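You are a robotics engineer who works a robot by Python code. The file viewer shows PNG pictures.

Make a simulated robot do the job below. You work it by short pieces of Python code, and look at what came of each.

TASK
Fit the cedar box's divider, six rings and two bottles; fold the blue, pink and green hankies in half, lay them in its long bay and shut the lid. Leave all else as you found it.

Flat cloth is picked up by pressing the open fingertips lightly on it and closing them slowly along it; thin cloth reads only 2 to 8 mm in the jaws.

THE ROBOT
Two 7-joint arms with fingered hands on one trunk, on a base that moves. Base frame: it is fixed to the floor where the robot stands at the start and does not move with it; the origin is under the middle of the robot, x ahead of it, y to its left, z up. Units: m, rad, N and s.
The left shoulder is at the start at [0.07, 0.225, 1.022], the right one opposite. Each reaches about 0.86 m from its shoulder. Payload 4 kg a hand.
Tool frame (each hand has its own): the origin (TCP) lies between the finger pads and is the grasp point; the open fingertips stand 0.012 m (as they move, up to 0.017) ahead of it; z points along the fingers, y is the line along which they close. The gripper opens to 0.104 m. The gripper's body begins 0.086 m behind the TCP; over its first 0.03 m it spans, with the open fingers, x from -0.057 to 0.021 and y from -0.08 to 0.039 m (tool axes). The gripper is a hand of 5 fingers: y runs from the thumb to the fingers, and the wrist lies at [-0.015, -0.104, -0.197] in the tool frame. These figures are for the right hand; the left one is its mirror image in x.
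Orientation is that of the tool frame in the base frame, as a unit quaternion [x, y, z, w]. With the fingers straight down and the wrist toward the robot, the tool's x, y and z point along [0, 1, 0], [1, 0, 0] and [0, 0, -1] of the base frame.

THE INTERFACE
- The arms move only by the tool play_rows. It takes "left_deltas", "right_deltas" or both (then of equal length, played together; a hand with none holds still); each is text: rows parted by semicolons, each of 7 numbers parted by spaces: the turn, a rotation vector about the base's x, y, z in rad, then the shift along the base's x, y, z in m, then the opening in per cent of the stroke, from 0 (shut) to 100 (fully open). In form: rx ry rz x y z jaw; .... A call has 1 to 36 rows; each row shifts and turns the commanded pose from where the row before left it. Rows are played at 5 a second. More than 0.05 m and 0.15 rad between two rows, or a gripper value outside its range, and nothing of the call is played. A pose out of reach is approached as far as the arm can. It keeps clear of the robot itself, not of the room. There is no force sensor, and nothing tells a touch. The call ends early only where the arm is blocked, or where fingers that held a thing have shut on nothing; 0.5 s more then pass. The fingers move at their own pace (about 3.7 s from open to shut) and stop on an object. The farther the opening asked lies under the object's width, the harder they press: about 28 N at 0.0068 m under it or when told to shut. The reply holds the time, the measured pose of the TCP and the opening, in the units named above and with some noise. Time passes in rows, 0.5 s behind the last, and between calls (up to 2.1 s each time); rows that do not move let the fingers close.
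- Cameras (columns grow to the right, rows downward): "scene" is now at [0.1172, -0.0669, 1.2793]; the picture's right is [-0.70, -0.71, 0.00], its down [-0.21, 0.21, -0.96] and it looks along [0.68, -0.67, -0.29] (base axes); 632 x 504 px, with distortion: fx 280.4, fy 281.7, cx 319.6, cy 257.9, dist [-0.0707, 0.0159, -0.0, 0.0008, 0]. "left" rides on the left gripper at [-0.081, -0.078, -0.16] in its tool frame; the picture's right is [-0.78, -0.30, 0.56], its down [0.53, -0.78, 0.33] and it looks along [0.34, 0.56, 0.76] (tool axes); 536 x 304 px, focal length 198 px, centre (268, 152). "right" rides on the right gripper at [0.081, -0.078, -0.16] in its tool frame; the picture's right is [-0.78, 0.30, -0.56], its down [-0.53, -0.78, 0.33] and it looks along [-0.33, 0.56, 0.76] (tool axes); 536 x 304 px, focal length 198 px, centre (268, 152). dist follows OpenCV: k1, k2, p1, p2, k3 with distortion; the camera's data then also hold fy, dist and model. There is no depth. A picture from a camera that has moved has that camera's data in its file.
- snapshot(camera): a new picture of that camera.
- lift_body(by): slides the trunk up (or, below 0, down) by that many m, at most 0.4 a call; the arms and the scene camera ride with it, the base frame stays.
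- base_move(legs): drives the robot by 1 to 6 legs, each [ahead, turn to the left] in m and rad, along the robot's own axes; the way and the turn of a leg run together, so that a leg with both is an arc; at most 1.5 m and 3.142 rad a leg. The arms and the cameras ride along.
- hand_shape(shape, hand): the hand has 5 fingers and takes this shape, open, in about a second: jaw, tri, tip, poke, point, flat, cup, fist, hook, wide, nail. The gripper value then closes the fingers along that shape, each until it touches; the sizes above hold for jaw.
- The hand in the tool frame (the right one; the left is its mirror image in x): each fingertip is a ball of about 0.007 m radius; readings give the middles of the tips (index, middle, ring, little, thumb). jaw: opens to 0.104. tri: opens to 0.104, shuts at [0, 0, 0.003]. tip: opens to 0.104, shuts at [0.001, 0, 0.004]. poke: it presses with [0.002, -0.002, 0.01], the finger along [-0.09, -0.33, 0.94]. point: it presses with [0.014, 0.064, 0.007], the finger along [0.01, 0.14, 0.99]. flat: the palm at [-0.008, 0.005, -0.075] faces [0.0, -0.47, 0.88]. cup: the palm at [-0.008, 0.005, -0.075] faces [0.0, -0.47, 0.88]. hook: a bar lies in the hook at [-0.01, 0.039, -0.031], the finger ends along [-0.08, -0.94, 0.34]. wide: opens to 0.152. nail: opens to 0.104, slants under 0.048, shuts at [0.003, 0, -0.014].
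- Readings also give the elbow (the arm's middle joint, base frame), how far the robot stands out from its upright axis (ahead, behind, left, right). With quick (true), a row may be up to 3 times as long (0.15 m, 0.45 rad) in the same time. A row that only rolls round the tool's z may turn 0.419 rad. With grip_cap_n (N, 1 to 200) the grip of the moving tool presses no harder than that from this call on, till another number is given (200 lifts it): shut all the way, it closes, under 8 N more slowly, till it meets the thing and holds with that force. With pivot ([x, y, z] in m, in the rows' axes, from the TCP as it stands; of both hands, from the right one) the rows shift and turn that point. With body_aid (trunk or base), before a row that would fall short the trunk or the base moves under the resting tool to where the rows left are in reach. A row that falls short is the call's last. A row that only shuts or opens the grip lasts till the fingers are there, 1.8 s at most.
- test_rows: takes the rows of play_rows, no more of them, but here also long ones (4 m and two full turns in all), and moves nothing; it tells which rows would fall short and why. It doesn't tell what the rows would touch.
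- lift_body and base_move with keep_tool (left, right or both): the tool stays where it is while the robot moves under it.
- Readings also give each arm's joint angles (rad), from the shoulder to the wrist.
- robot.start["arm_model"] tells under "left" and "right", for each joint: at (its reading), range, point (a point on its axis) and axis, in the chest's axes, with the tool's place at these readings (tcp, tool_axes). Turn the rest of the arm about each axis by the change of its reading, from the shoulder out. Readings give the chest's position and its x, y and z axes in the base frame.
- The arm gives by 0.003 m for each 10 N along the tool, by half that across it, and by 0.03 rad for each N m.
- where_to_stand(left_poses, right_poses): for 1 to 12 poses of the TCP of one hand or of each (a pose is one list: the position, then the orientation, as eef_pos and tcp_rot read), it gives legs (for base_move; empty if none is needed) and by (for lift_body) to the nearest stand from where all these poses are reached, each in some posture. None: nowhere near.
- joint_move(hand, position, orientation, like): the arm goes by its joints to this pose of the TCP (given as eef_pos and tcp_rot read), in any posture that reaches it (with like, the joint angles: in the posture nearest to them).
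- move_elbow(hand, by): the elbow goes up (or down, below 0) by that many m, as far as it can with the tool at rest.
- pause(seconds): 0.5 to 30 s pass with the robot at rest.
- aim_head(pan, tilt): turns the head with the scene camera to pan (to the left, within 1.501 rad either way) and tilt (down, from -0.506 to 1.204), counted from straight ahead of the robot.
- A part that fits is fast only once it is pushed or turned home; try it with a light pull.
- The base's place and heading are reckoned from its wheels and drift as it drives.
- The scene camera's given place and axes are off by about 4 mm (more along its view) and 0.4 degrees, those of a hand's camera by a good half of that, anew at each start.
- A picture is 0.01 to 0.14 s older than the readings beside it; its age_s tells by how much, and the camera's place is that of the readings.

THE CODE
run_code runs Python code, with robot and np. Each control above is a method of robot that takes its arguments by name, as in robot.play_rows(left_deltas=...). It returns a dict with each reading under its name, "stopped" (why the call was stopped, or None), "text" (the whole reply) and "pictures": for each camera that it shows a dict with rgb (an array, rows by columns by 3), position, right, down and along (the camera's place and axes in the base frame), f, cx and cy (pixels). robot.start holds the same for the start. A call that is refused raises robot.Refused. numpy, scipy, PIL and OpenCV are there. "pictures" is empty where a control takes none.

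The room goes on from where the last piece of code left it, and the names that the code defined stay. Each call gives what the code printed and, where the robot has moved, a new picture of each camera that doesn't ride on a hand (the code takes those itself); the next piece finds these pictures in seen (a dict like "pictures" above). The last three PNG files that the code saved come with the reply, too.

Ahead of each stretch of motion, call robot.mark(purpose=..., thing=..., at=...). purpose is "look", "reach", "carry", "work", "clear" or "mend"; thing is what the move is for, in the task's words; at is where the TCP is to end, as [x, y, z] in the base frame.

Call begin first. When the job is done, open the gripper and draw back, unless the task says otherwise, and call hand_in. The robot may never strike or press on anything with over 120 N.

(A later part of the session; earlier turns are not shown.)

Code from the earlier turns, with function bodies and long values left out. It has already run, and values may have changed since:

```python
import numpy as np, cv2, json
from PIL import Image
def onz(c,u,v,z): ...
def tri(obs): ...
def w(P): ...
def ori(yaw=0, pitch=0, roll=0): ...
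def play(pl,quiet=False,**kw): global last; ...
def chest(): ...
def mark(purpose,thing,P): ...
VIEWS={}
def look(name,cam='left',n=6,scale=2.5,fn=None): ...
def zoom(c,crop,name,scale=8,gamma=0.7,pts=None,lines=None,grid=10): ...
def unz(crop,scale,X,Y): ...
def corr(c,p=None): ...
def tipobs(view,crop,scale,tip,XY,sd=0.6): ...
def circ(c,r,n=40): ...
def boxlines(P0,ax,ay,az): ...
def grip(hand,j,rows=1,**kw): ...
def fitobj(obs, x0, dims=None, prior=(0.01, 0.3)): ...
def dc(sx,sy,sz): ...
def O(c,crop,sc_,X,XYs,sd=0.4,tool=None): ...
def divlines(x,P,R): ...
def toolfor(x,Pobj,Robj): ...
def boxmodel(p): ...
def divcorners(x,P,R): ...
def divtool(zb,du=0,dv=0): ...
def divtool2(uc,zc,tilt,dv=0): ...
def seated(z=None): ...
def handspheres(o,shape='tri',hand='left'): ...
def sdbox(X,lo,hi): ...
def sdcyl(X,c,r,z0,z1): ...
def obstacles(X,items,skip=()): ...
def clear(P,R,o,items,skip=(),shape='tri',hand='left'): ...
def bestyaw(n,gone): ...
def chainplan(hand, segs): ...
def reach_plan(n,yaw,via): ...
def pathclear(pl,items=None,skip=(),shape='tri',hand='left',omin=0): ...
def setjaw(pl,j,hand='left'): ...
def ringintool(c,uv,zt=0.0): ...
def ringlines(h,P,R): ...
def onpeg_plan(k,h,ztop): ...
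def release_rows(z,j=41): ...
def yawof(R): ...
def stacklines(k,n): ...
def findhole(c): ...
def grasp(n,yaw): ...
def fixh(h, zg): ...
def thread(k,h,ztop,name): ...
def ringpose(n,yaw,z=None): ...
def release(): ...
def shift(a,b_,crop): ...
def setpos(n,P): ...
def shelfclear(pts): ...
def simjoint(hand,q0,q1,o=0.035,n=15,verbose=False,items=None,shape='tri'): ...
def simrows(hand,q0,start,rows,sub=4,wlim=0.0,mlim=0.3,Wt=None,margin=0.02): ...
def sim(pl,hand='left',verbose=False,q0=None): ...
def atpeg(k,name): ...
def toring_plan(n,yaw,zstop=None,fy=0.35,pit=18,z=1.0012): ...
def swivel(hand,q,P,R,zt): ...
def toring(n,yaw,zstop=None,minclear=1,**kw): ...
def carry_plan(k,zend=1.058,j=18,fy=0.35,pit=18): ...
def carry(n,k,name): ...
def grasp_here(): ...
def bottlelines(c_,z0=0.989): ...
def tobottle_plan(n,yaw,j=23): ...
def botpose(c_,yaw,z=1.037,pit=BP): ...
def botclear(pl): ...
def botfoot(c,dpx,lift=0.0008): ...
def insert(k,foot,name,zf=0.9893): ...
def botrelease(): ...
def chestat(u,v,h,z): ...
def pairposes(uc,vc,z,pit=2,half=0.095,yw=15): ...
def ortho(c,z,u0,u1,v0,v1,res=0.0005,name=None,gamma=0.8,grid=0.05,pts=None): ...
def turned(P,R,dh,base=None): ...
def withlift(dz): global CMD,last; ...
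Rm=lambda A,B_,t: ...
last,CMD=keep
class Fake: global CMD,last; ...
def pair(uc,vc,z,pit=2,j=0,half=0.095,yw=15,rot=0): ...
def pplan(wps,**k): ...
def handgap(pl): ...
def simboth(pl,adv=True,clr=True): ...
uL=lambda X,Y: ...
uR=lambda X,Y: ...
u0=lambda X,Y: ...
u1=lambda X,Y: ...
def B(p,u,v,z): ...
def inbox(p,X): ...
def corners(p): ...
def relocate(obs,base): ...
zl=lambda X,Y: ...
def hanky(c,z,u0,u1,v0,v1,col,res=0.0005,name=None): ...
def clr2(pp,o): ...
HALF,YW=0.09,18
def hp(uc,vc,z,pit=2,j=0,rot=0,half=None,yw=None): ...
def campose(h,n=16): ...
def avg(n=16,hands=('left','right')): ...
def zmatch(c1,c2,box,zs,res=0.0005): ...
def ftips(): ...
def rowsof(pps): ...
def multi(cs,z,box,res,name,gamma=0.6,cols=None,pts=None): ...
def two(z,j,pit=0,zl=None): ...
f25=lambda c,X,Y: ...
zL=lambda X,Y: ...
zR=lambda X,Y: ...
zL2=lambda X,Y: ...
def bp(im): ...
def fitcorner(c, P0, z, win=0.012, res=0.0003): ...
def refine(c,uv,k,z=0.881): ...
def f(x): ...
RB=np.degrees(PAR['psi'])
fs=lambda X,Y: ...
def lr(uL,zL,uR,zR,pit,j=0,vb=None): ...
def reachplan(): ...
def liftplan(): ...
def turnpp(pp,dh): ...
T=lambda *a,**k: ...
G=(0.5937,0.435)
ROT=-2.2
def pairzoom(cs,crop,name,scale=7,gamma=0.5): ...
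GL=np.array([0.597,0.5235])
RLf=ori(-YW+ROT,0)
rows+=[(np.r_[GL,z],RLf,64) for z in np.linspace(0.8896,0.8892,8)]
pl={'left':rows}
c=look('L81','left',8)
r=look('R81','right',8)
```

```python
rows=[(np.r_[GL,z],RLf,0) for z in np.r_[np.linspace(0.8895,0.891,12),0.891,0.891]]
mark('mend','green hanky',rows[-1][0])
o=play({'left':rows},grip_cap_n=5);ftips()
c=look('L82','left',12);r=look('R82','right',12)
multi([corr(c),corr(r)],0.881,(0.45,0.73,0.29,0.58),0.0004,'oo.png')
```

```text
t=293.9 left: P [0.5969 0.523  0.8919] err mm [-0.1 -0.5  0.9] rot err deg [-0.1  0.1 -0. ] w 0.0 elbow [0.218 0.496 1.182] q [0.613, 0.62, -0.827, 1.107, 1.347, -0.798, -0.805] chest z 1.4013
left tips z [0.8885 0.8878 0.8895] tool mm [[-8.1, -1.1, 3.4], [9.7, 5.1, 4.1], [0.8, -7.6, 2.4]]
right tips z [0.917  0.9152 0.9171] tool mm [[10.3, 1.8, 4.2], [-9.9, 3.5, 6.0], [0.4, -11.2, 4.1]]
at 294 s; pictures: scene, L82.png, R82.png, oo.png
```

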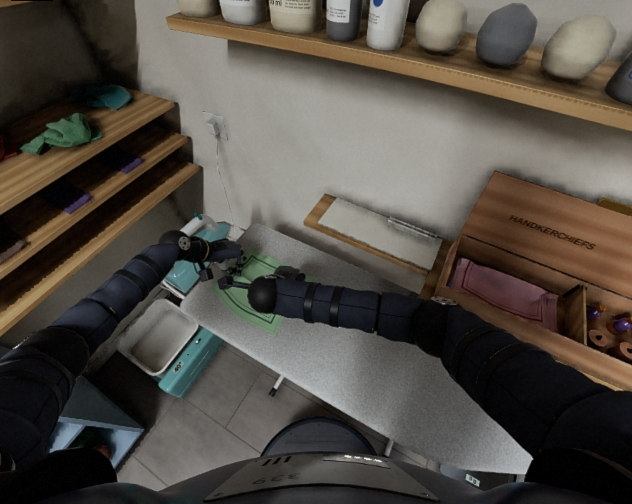

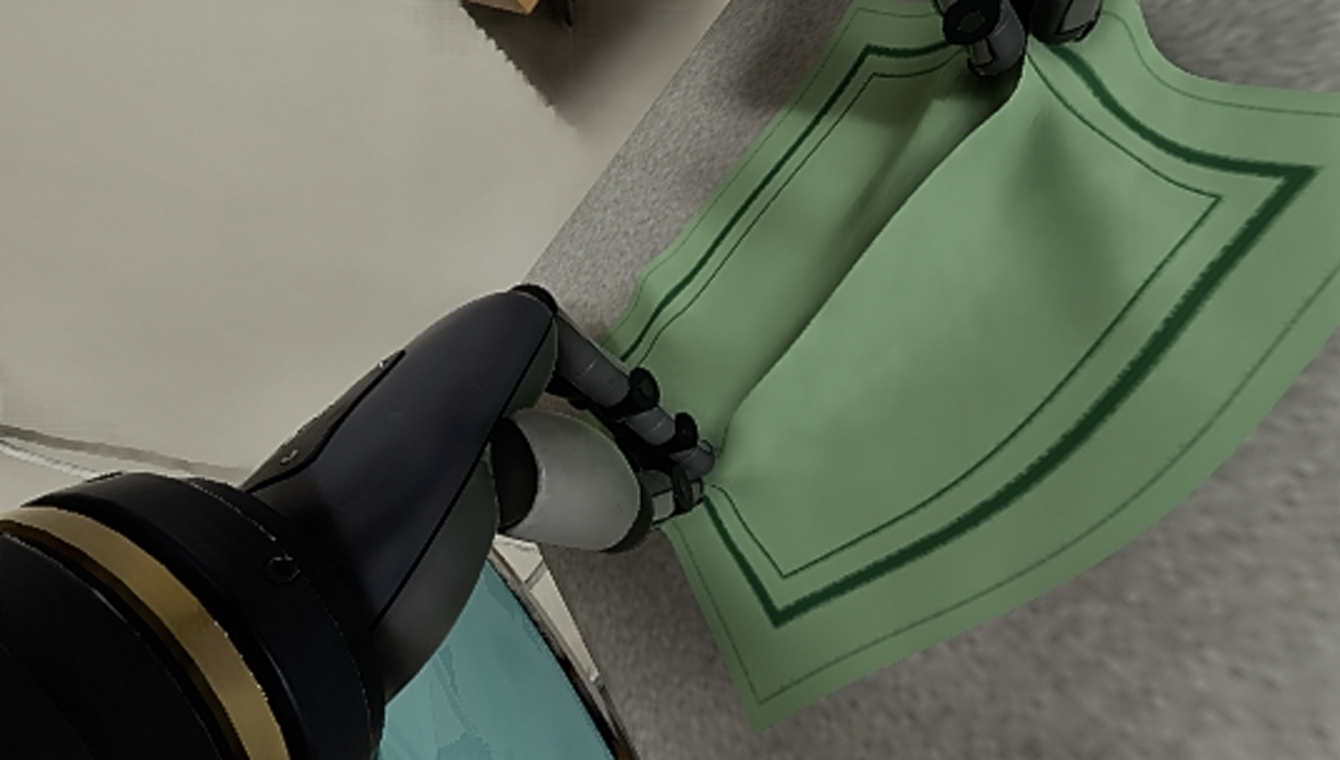

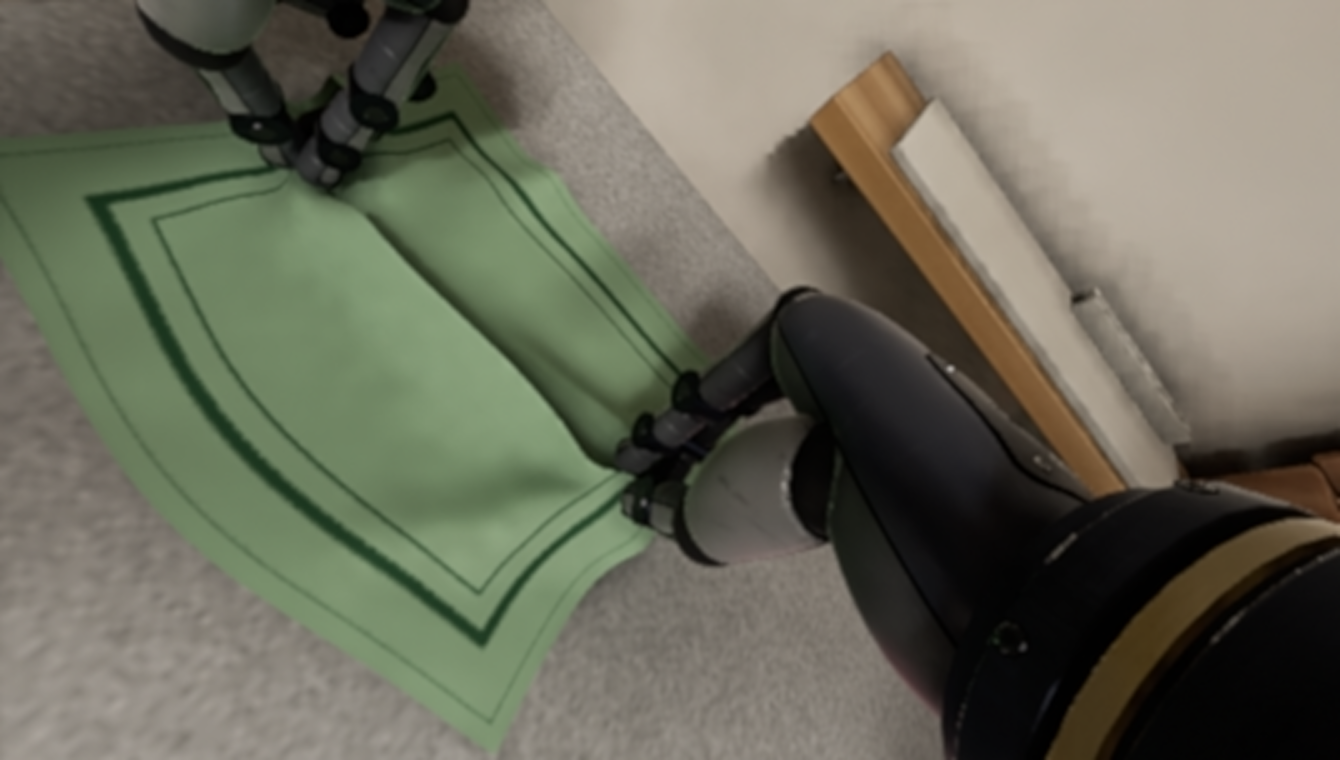

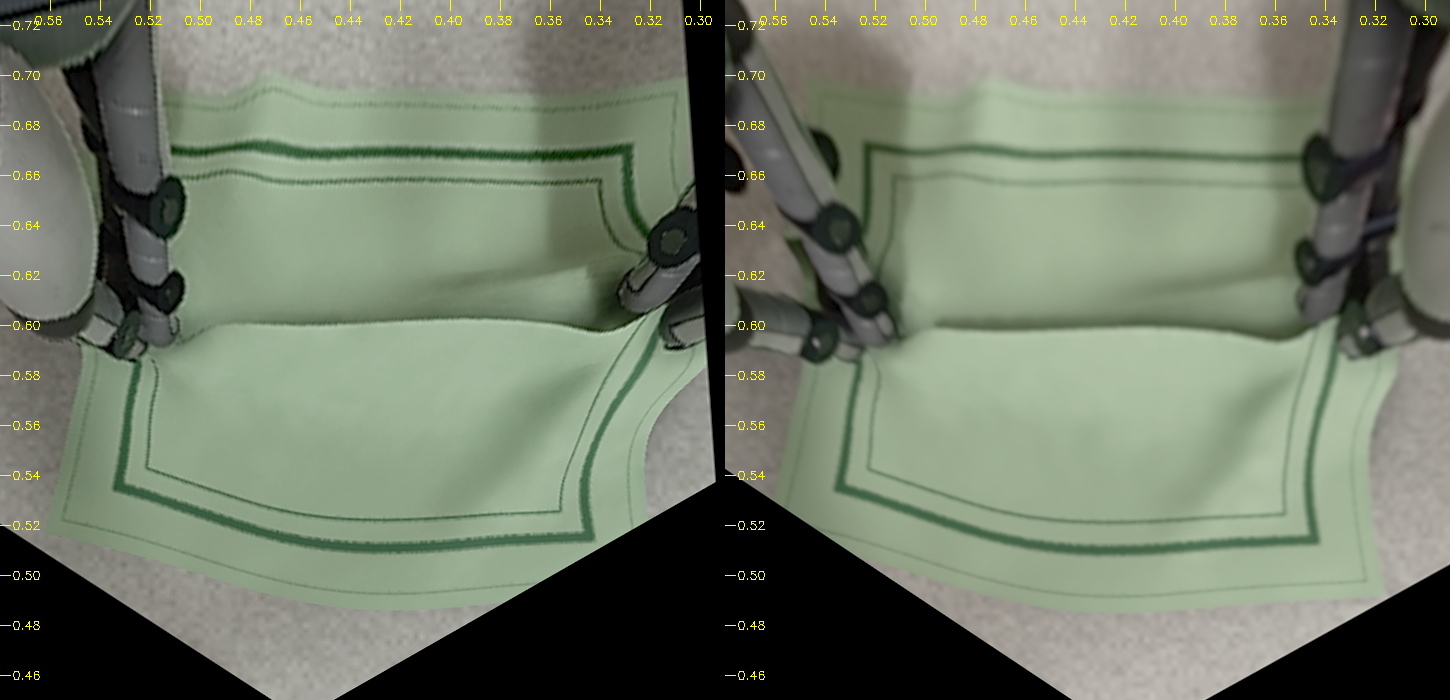

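```python
zoom(VIEWS['R82'],(75,0,185,100),'z1.png',9,0.5);zoom(VIEWS['L82'],(225,135,335,235),'z2.png',9,0.5);
c0,Cm0=chest();hnow=np.degrees(np.arctan2(Cm0[1,0],Cm0[0,0]));base0=w([last['robot x, y, heading'][0],last['robot x, y, heading'][1],0]);print(hnow,base0)
H3=-9.5;dh=hnow-H3
Tg=lambda *a,**k:turnpp(hp(*a,**k),dh)
with Fake():
    w0={'left':(np.r_[CMD['left'][0][:2],0.925],CMD['left'][1],0),'right':(np.r_[CMD['right'][0][:2],0.93],CMD['right'][1],0)}
    simboth(pplan([w0,hp(0.596,0.425,0.99,3,0,0),hp(0.61,0.37,1.07,10,0,9),Tg(0.66,-0.15,1.195,28,0,RB)],v=0.028,acc=0.005,vend=0.006,rnd=0.03),clr=False)
    print(Tg(0.66,-0.15,1.195,28,0,RB))
```

```text
28.73122960777528 [0.1997 0.0251 0.    ]
sim left: end q [ 0.51  0.19 -0.97  2.3  -0.32 -1.66  0.79] elbow [0.28 0.38 1.12] zmax 1.22 zmin 1.12 err 0.0002 margin 0.20 (j4 row 17) shelf 0.299 dq 0.16
sim right: end q [ 1.08  1.31 -1.35  2.35  0.35 -0.64  1.1 ] elbow [ 0.6  -0.37  1.36] zmax 1.36 zmin 1.17 err 0.0002 margin 0.16 (j4 row 17) shelf 0.118 dq 0.14
handgap 0.023 rows 21
{'left': (array([0.6143, 0.2434, 1.195 ]), array([[-0.3408,  0.8301,  0.4414],
       [ 0.9401,  0.3009,  0.16  ],
       [-0.    ,  0.4695, -0.8829]]), 0), 'right': (array([0.725 , 0.1014, 1.195 ]), array([[-0.8283,  0.4947,  0.263 ],
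       [ 0.5603,  0.7313,  0.3889],
       [-0.    ,  0.4695, -0.8829]]), 0)}
at 294 s; pictures: z1.png, z2.png
```

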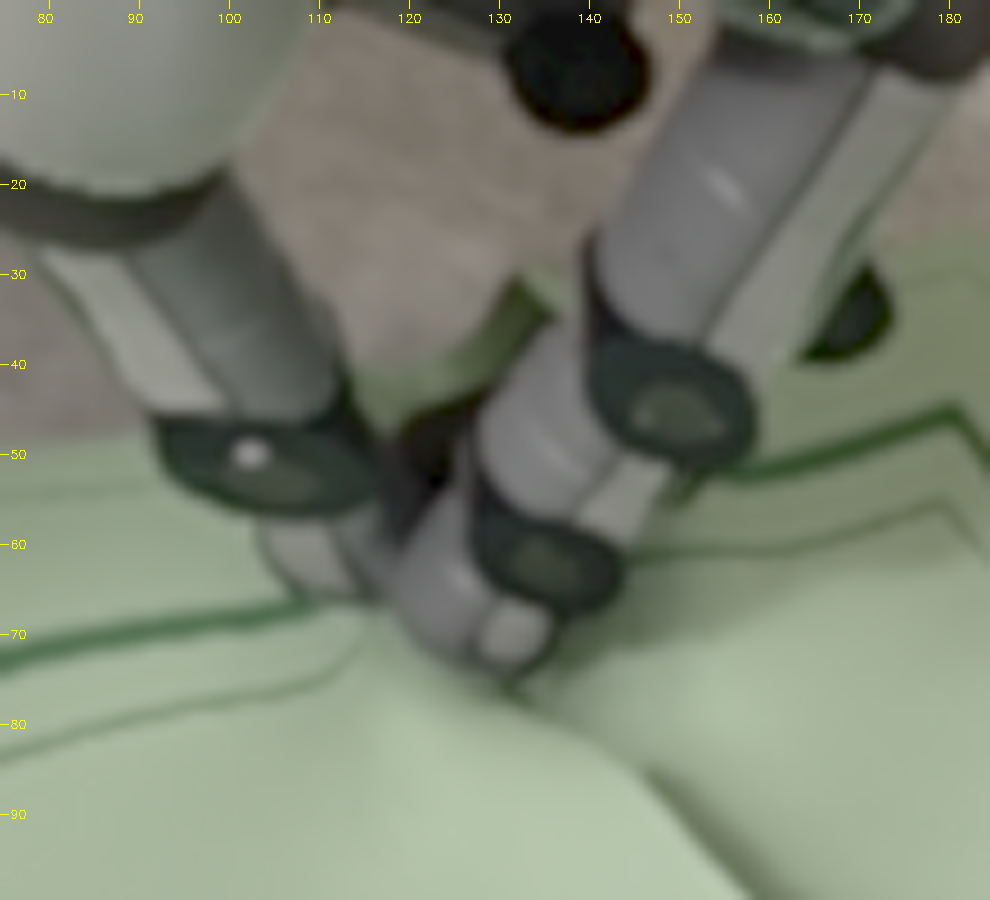

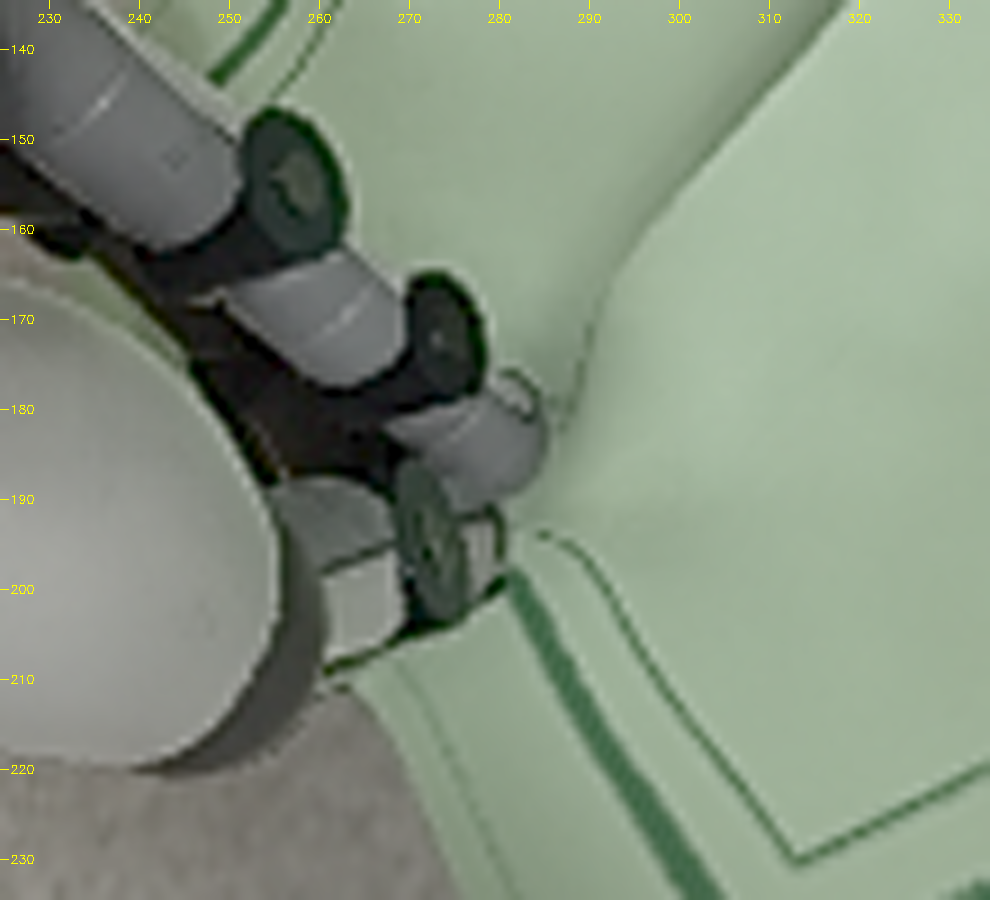

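```python
rows=[(np.r_[GL,z],RLf,0) for z in (0.8925,0.896,0.901,0.908,0.915,0.921)]
mark('work','green hanky',rows[-1][0])
o=play({'left':rows},grip_cap_n=7);ftips()
c=look('L83','left',12);r=look('R83','right',12)
multi([corr(c),corr(r)],0.881,(0.45,0.73,0.29,0.58),0.0004,'oo.png')
```

```text
t=295.5 left: P [0.5969 0.5234 0.9203] err mm [-0.1 -0.1 -0.7] rot err deg [-0.1  0.1  0.2] w 0.0 elbow [0.21  0.507 1.192] q [0.625, 0.667, -0.822, 1.206, 1.319, -0.84, -0.717] chest z 1.4013
left tips z [0.9169 0.9161 0.9173] tool mm [[-8.1, -1.1, 3.4], [7.5, 4.4, 4.2], [1.2, -6.8, 3.0]]
right tips z [0.9167 0.9149 0.9168] tool mm [[10.3, 1.8, 4.2], [-9.9, 3.5, 6.0], [0.4, -11.2, 4.1]]
at 296 s; pictures: scene, L83.png, R83.png, oo.png
```

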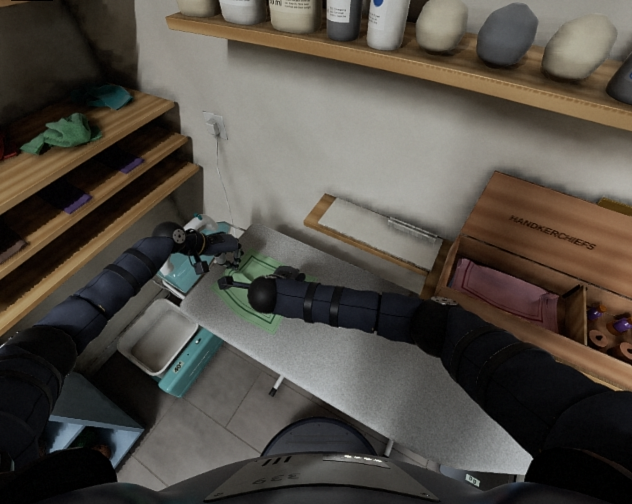

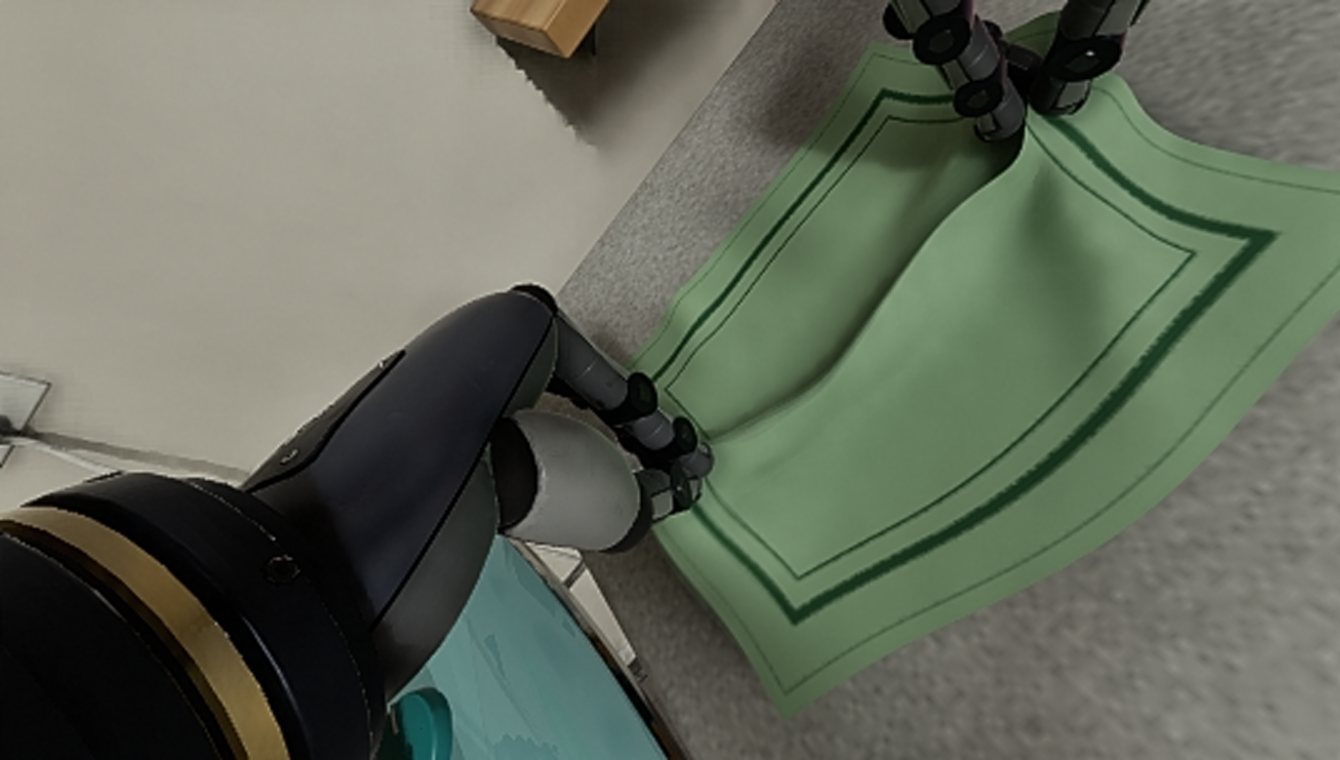

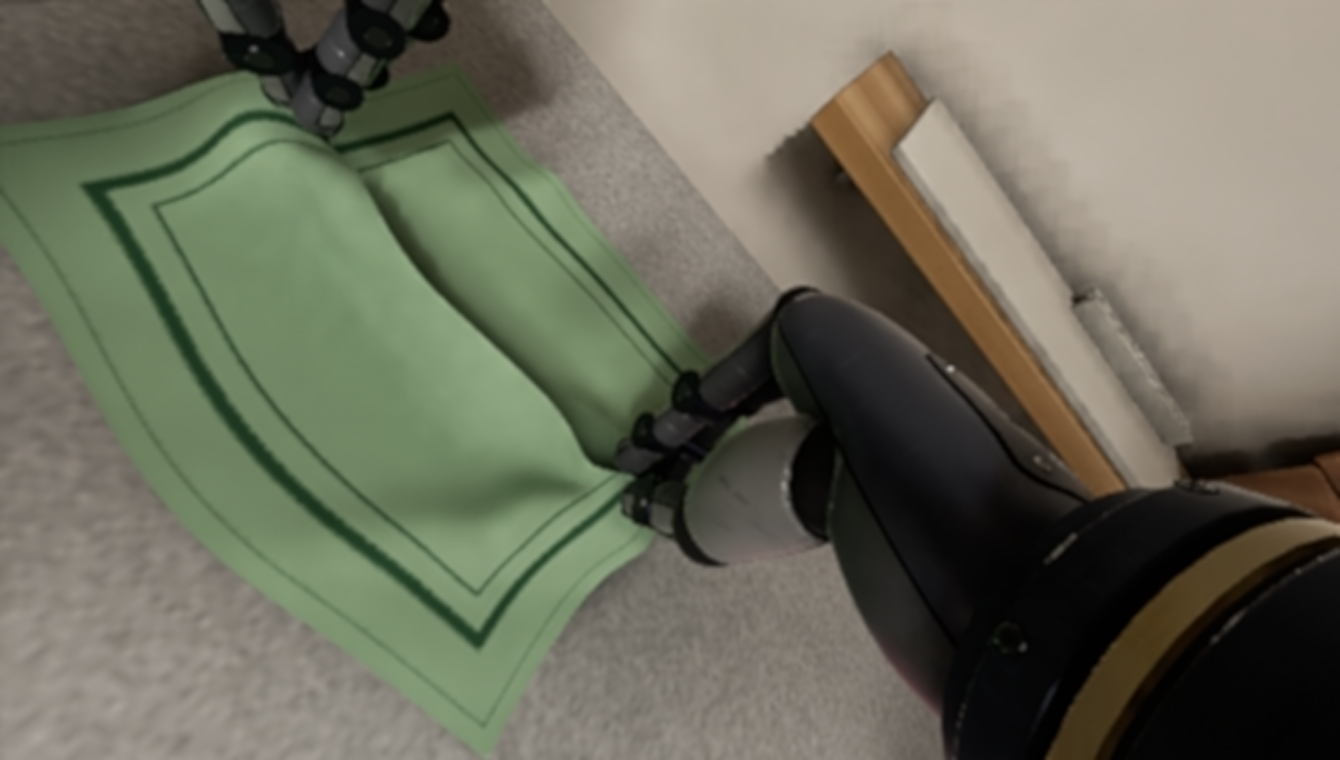

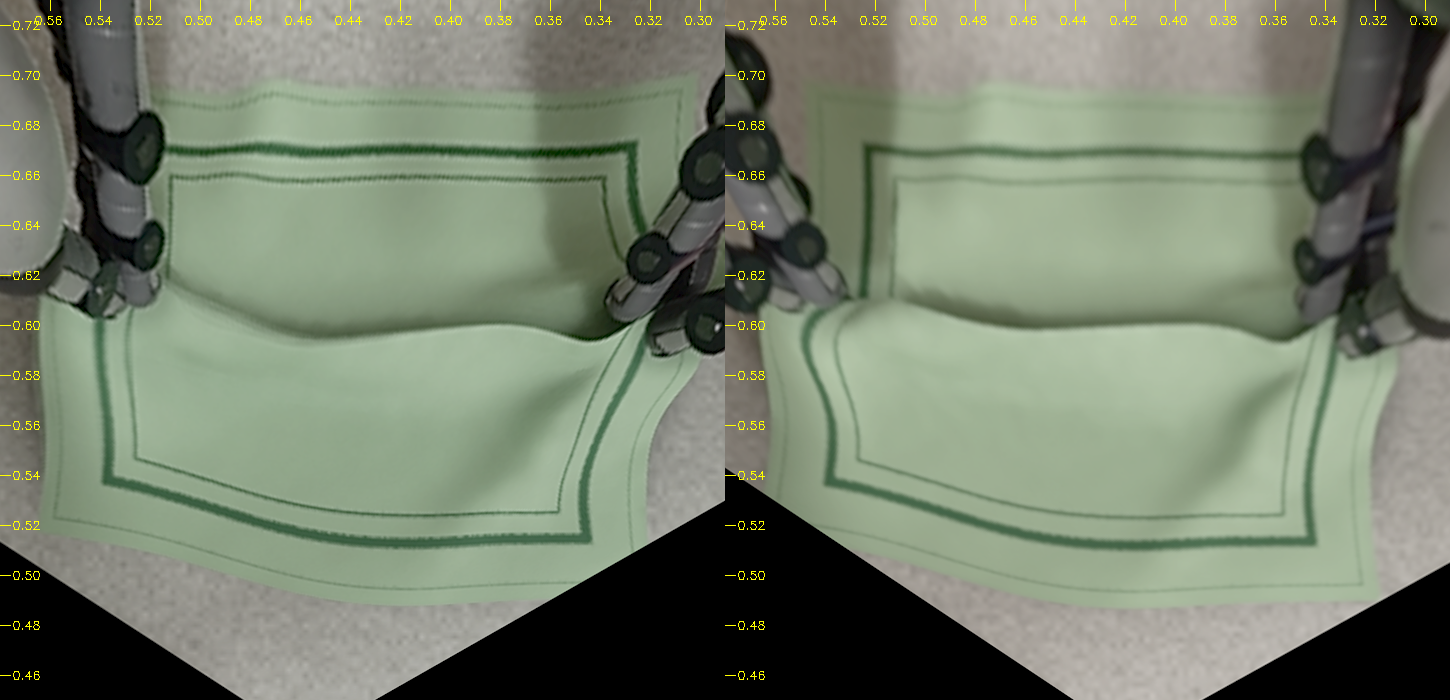

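```python
L=corr(look('L83','left',20,fn=False));Rr=corr(look('R83','right',20,fn=False));S=corr(look('S83','scene',20,fn=False))
zoom(Rr,(55,0,195,110),'z1.png',8,0.5);zoom(L,(225,135,345,255),'z2.png',8,0.5);zoom(S,(205,240,275,310),'z3.png',13,0.6);
print(L['position'],Rr['position'])
```

```text
[0.4941 0.4735 1.0815] [0.4947 0.3964 1.0842]
at 296 s; pictures: z1.png, z2.png, z3.png
```

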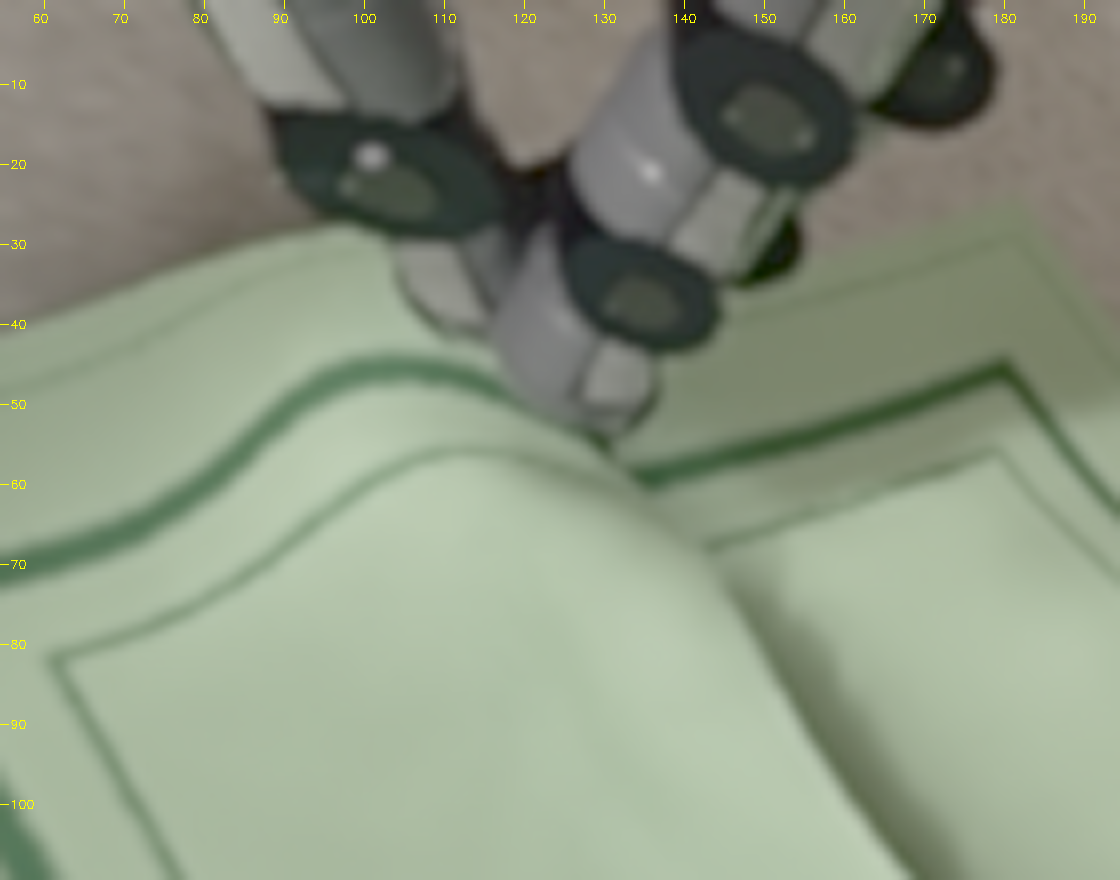

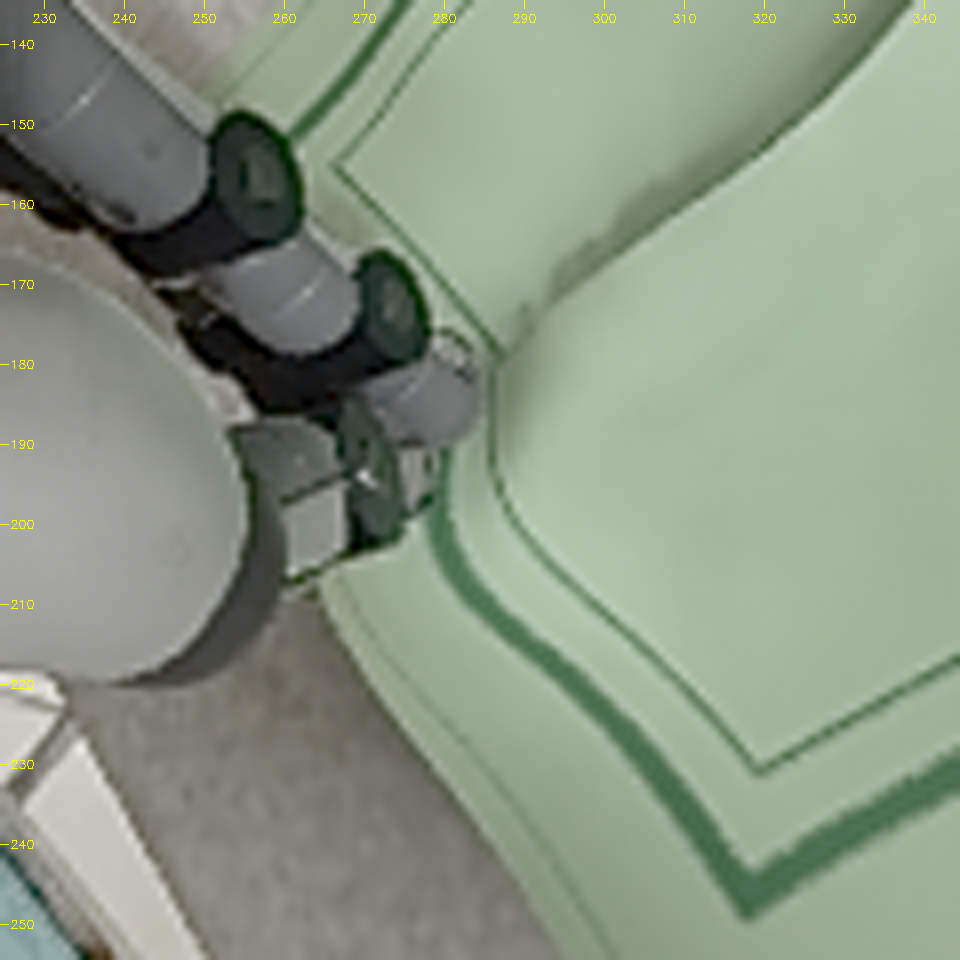

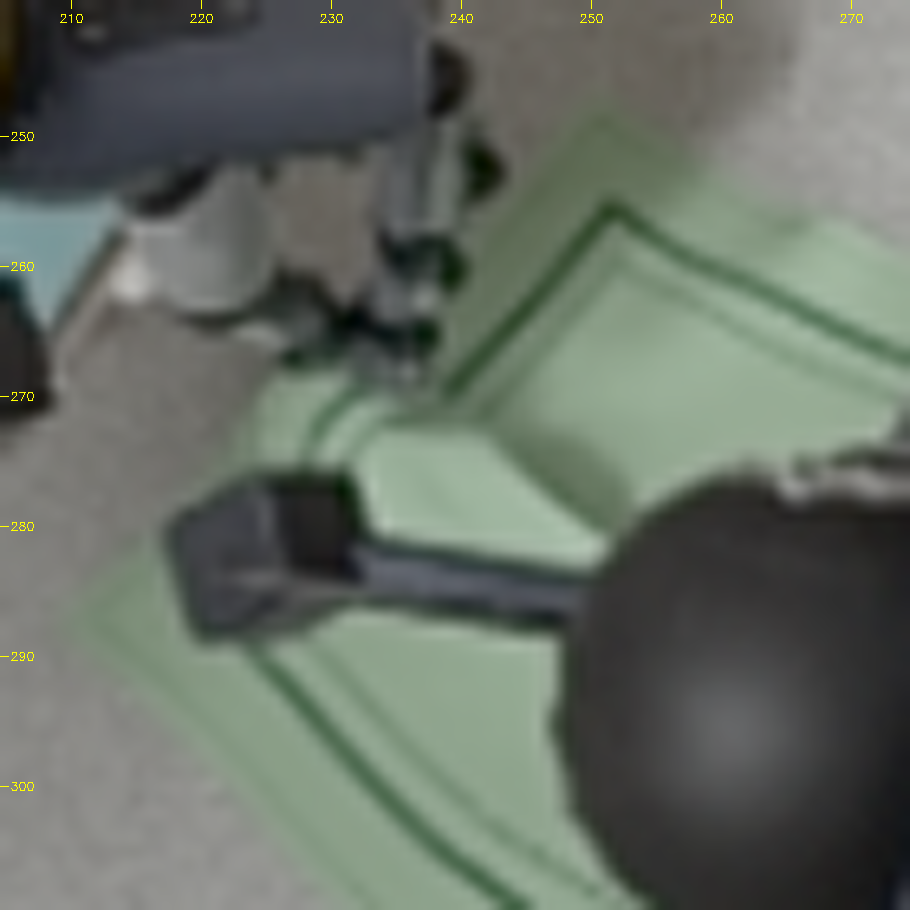

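```python
def curve(c,crop,sc,pts,n=200):
    P=np.array([unz(crop,sc,*p) for p in pts]);t=np.r_[0,np.cumsum(np.linalg.norm(np.diff(P,axis=0),axis=1))]
    from scipy.interpolate import CubicSpline
    return CubicSpline(t,P)(np.linspace(0,t[-1],n))
cl=curve(L,(225,135),8,[(762,770),(700,700),(620,635),(545,565),(503,500),(492,430),(498,352)],16)
cr=curve(Rr,(55,0),8,[(48,660),(150,628),(250,575),(330,508),(400,468),(470,451),(540,458),(600,480),(640,505)],300)
prev=None;s_=0
for p in cl:
    best=min(((sum(tri([(L,*p),(Rr,*q)])[1]),i) for i,q in enumerate(cr) if 0.875<tri([(L,*p),(Rr,*q)])[0][2]<0.92),default=None)
    if best is None: continue
    P=tri([(L,*p),(Rr,*cr[best[1]])])[0]
    if prev is not None: s_+=np.linalg.norm(P-prev)
    prev=P;print(np.round(P,4),round(best[0],4),best[1],round(s_,4))
print(onz(L,*unz((225,135),8,498,352),0.881),onz(Rr,*unz((55,0),8,708,546),0.881))
```

```text
[0.5453 0.5243 0.8852] 0.0 3 0
[0.5491 0.5238 0.8857] 0.0 24 0.0038
[0.5532 0.5239 0.8855] 0.0 45 0.008
[0.5575 0.5245 0.8851] 0.0 65 0.0124
[0.5618 0.5252 0.8852] 0.0 84 0.0167
[0.5658 0.5257 0.8863] 0.0 103 0.0209
[0.5695 0.5259 0.8885] 0.0002 121 0.0251
[0.573  0.5257 0.8914] 0.0 140 0.0297
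[0.5764 0.5254 0.8941] 0.0 158 0.0341
[0.5801 0.5248 0.8963] 0.0 177 0.0385
[0.584  0.5238 0.8983] 0.0 197 0.0429
[0.5874 0.5219 0.9001] 0.0 217 0.0473
[0.5906 0.5192 0.9015] 0.0 238 0.0517
[0.5943 0.5162 0.9012] 0.0 262 0.0564
[0.6008 0.514  0.8952] 0.0002 295 0.0656
[0.5959 0.508  0.9063] 0.0026 293 0.0791
[0.6123 0.5132 0.881 ] [0.6118 0.5139 0.881 ]
at 296 s; pictures: none, as the robot has not moved
```

```python
GL=np.array([0.595,0.525])
left=[(np.r_[GL,z],RLf,37) for z in (0.921,0.920,0.918,0.914,0.908,0.902,0.897,0.8925,0.8897,0.8897)]
left+=[(np.r_[GL,z],RLf,100) for z in np.linspace(0.8896,0.8885,14)]
PR,RR,_=CMD['right'];right=[(PR+np.array([-0.012,0,0])*np.clip((i-10)/10,0,1),RR,0) for i in range(len(left))]
pl={'left':left,'right':right};print(handgap(pl))
mark('mend','green hanky',left[-1][0])
o=play(pl,grip_cap_n=7);ftips()
c=look('L84','left',12);r=look('R84','right',12)
multi([corr(c),corr(r)],0.881,(0.45,0.73,0.29,0.58),0.0004,'oo.png')
```

```text
0.023
t=302.4 left: P [0.5959 0.5241 0.8905] err mm [ 0.9 -0.9  2. ] rot err deg [-0.3 -0.6 -0. ] w 0.1028 elbow [0.217 0.495 1.181] q [0.6, 0.62, -0.81, 1.103, 1.36, -0.792, -0.831] chest z 1.4017
t=302.4 right: P [0.5785 0.3448 0.9212] err mm [ 0.2 -0.2  0.2] rot err deg [0.2 0.1 0.3] w 0.0 elbow [0.558 0.004 1.168] q [0.777, -0.045, -1.501, 1.297, 0.129, -1.485, 1.653] chest z 1.4017
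left tips z [0.8883 0.8876 0.8879] tool mm [[-8.6, 57.7, 2.8], [8.8, 58.7, 3.5], [-0.6, -59.8, 2.0]]
right tips z [0.917  0.9152 0.9171] tool mm [[10.3, 1.8, 4.2], [-9.9, 3.5, 6.0], [0.4, -11.2, 4.1]]
at 302 s; pictures: scene, L84.png, R84.png, oo.png
```

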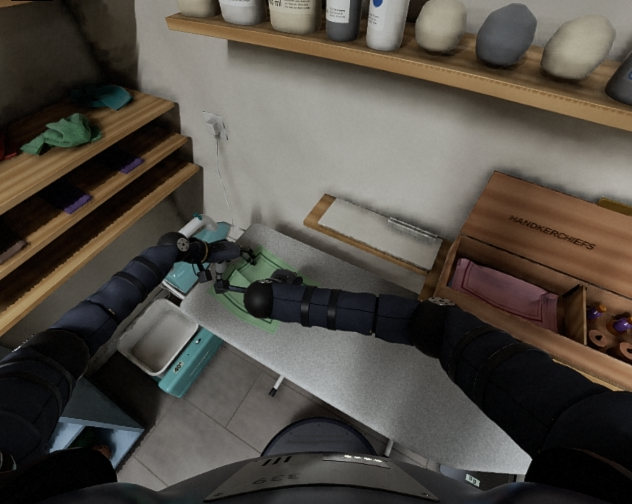

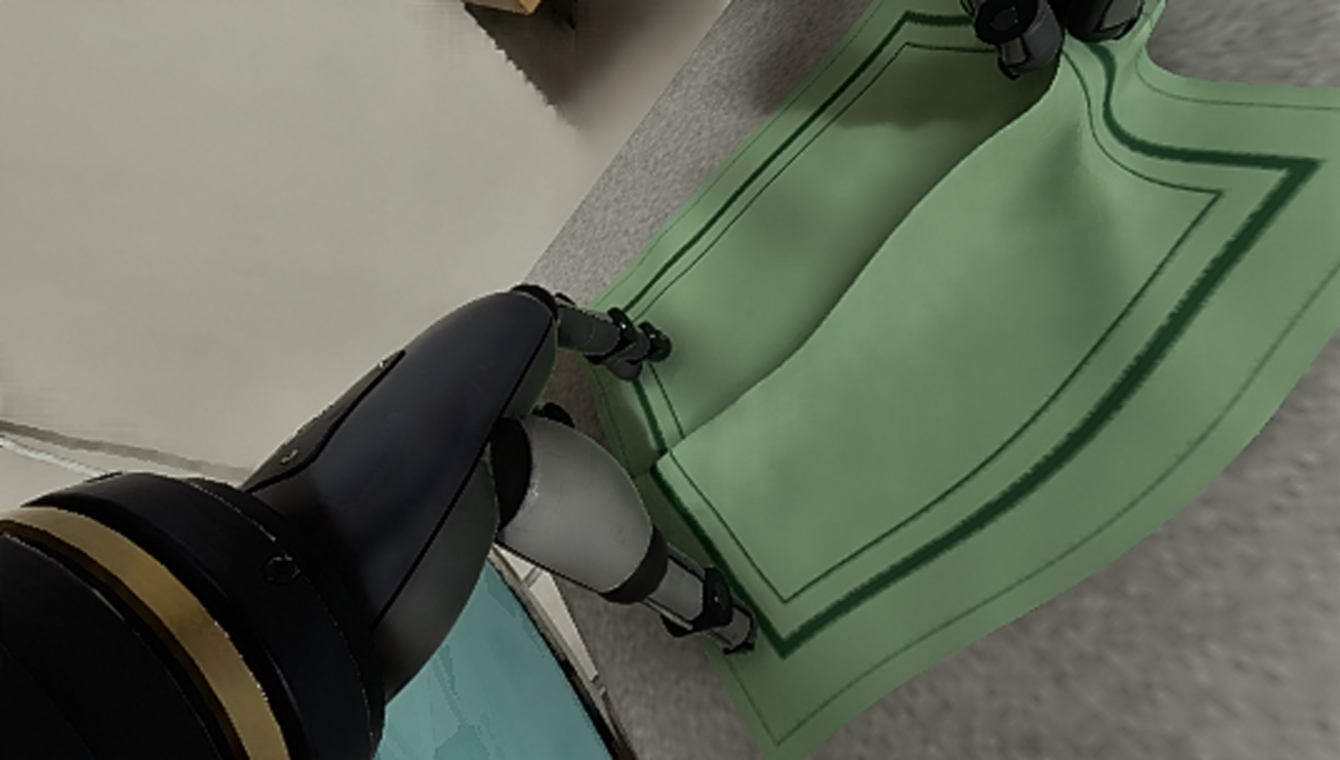

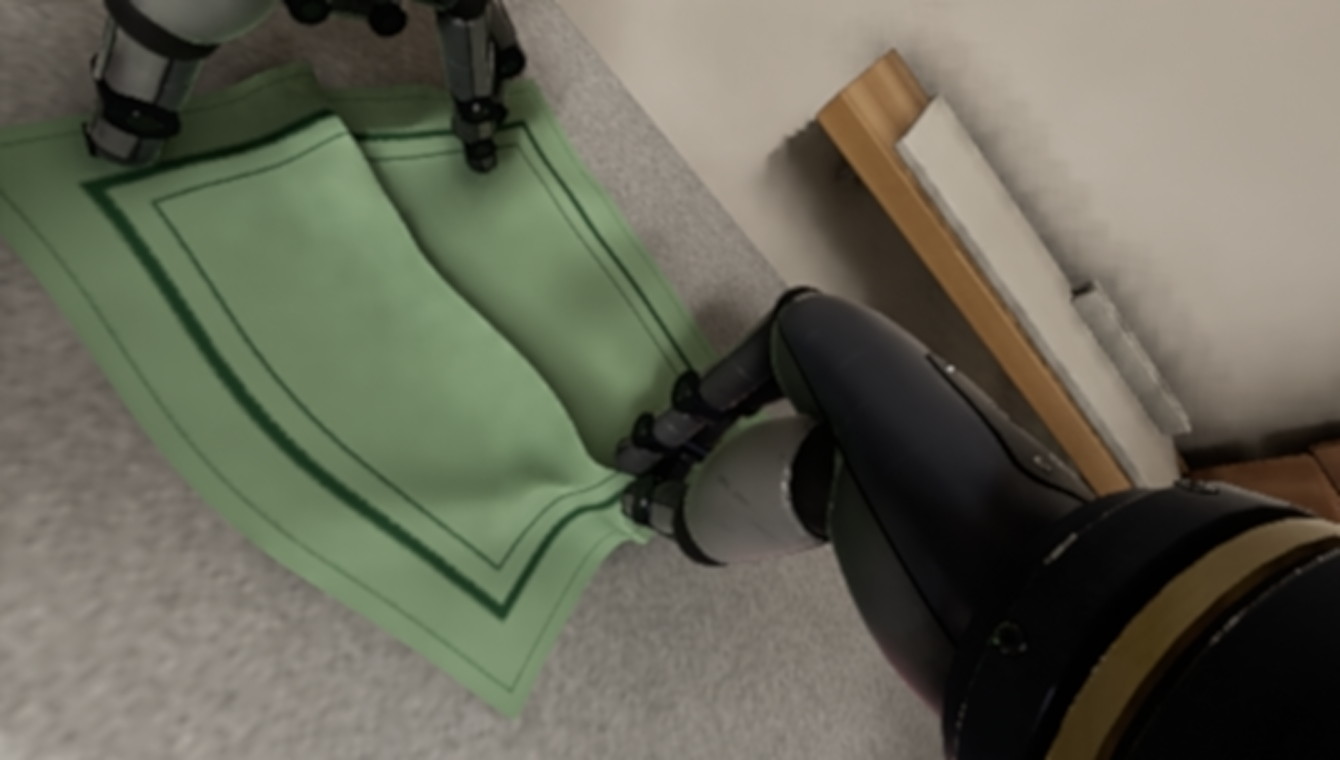

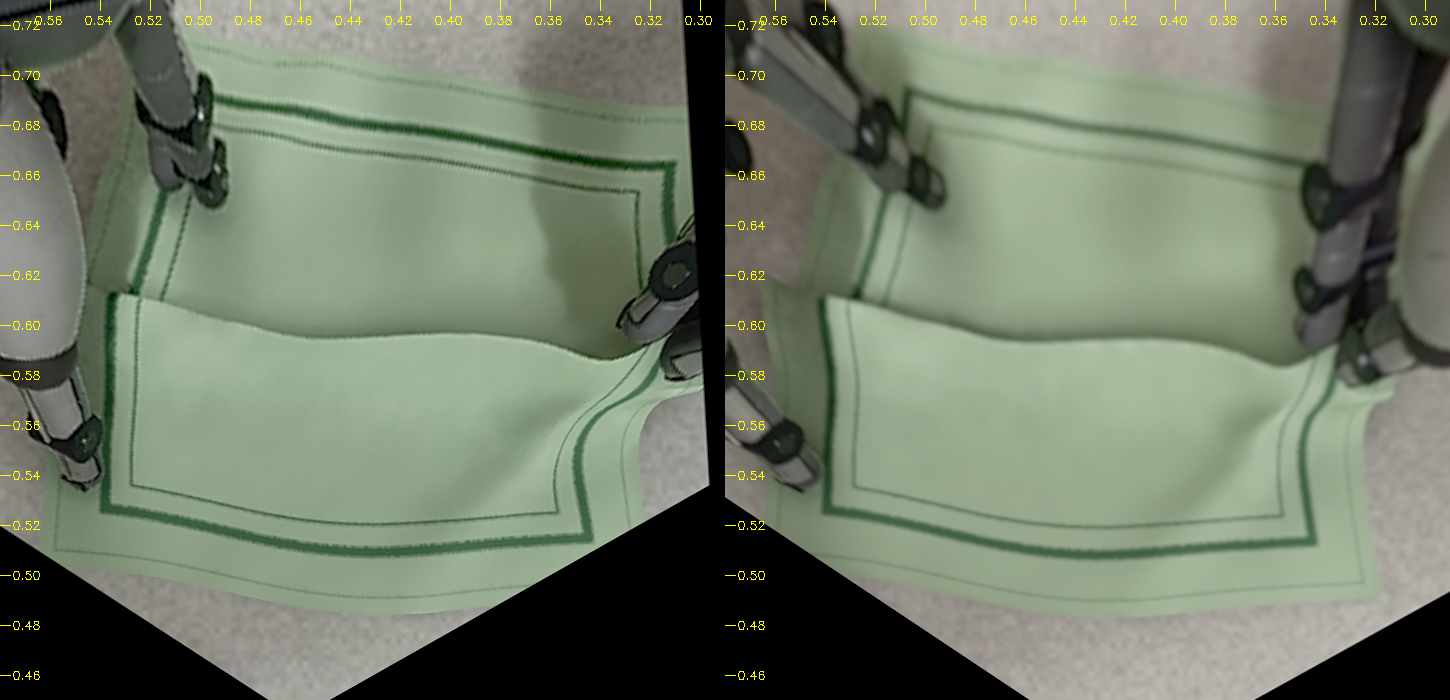

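```python
L=corr(look('L84','left',20,fn=False));Rr=corr(look('R84','right',20,fn=False));S=corr(look('S84','scene',20,fn=False))
print(tri([f25(L,655,468),f25(Rr,331,112)]),tri([f25(L,669,453),f25(Rr,343,128)]),tri([f25(L,633,480),f25(Rr,312,64)]))
zoom(Rr,(75,10,185,90),'z1.png',10,0.5);zoom(L,(235,140,315,220),'z2.png',11,0.5);zoom(S,(205,240,275,310),'z3.png',13,0.6);
```

```text
(array([0.5985, 0.5277, 0.8994]), [0.0005, 0.0005]) (array([0.5959, 0.5187, 0.9021]), [0.0003, 0.0003]) (array([0.5919, 0.5308, 0.9184]), [0.0028, 0.0028])
at 302 s; pictures: z1.png, z2.png, z3.png
```

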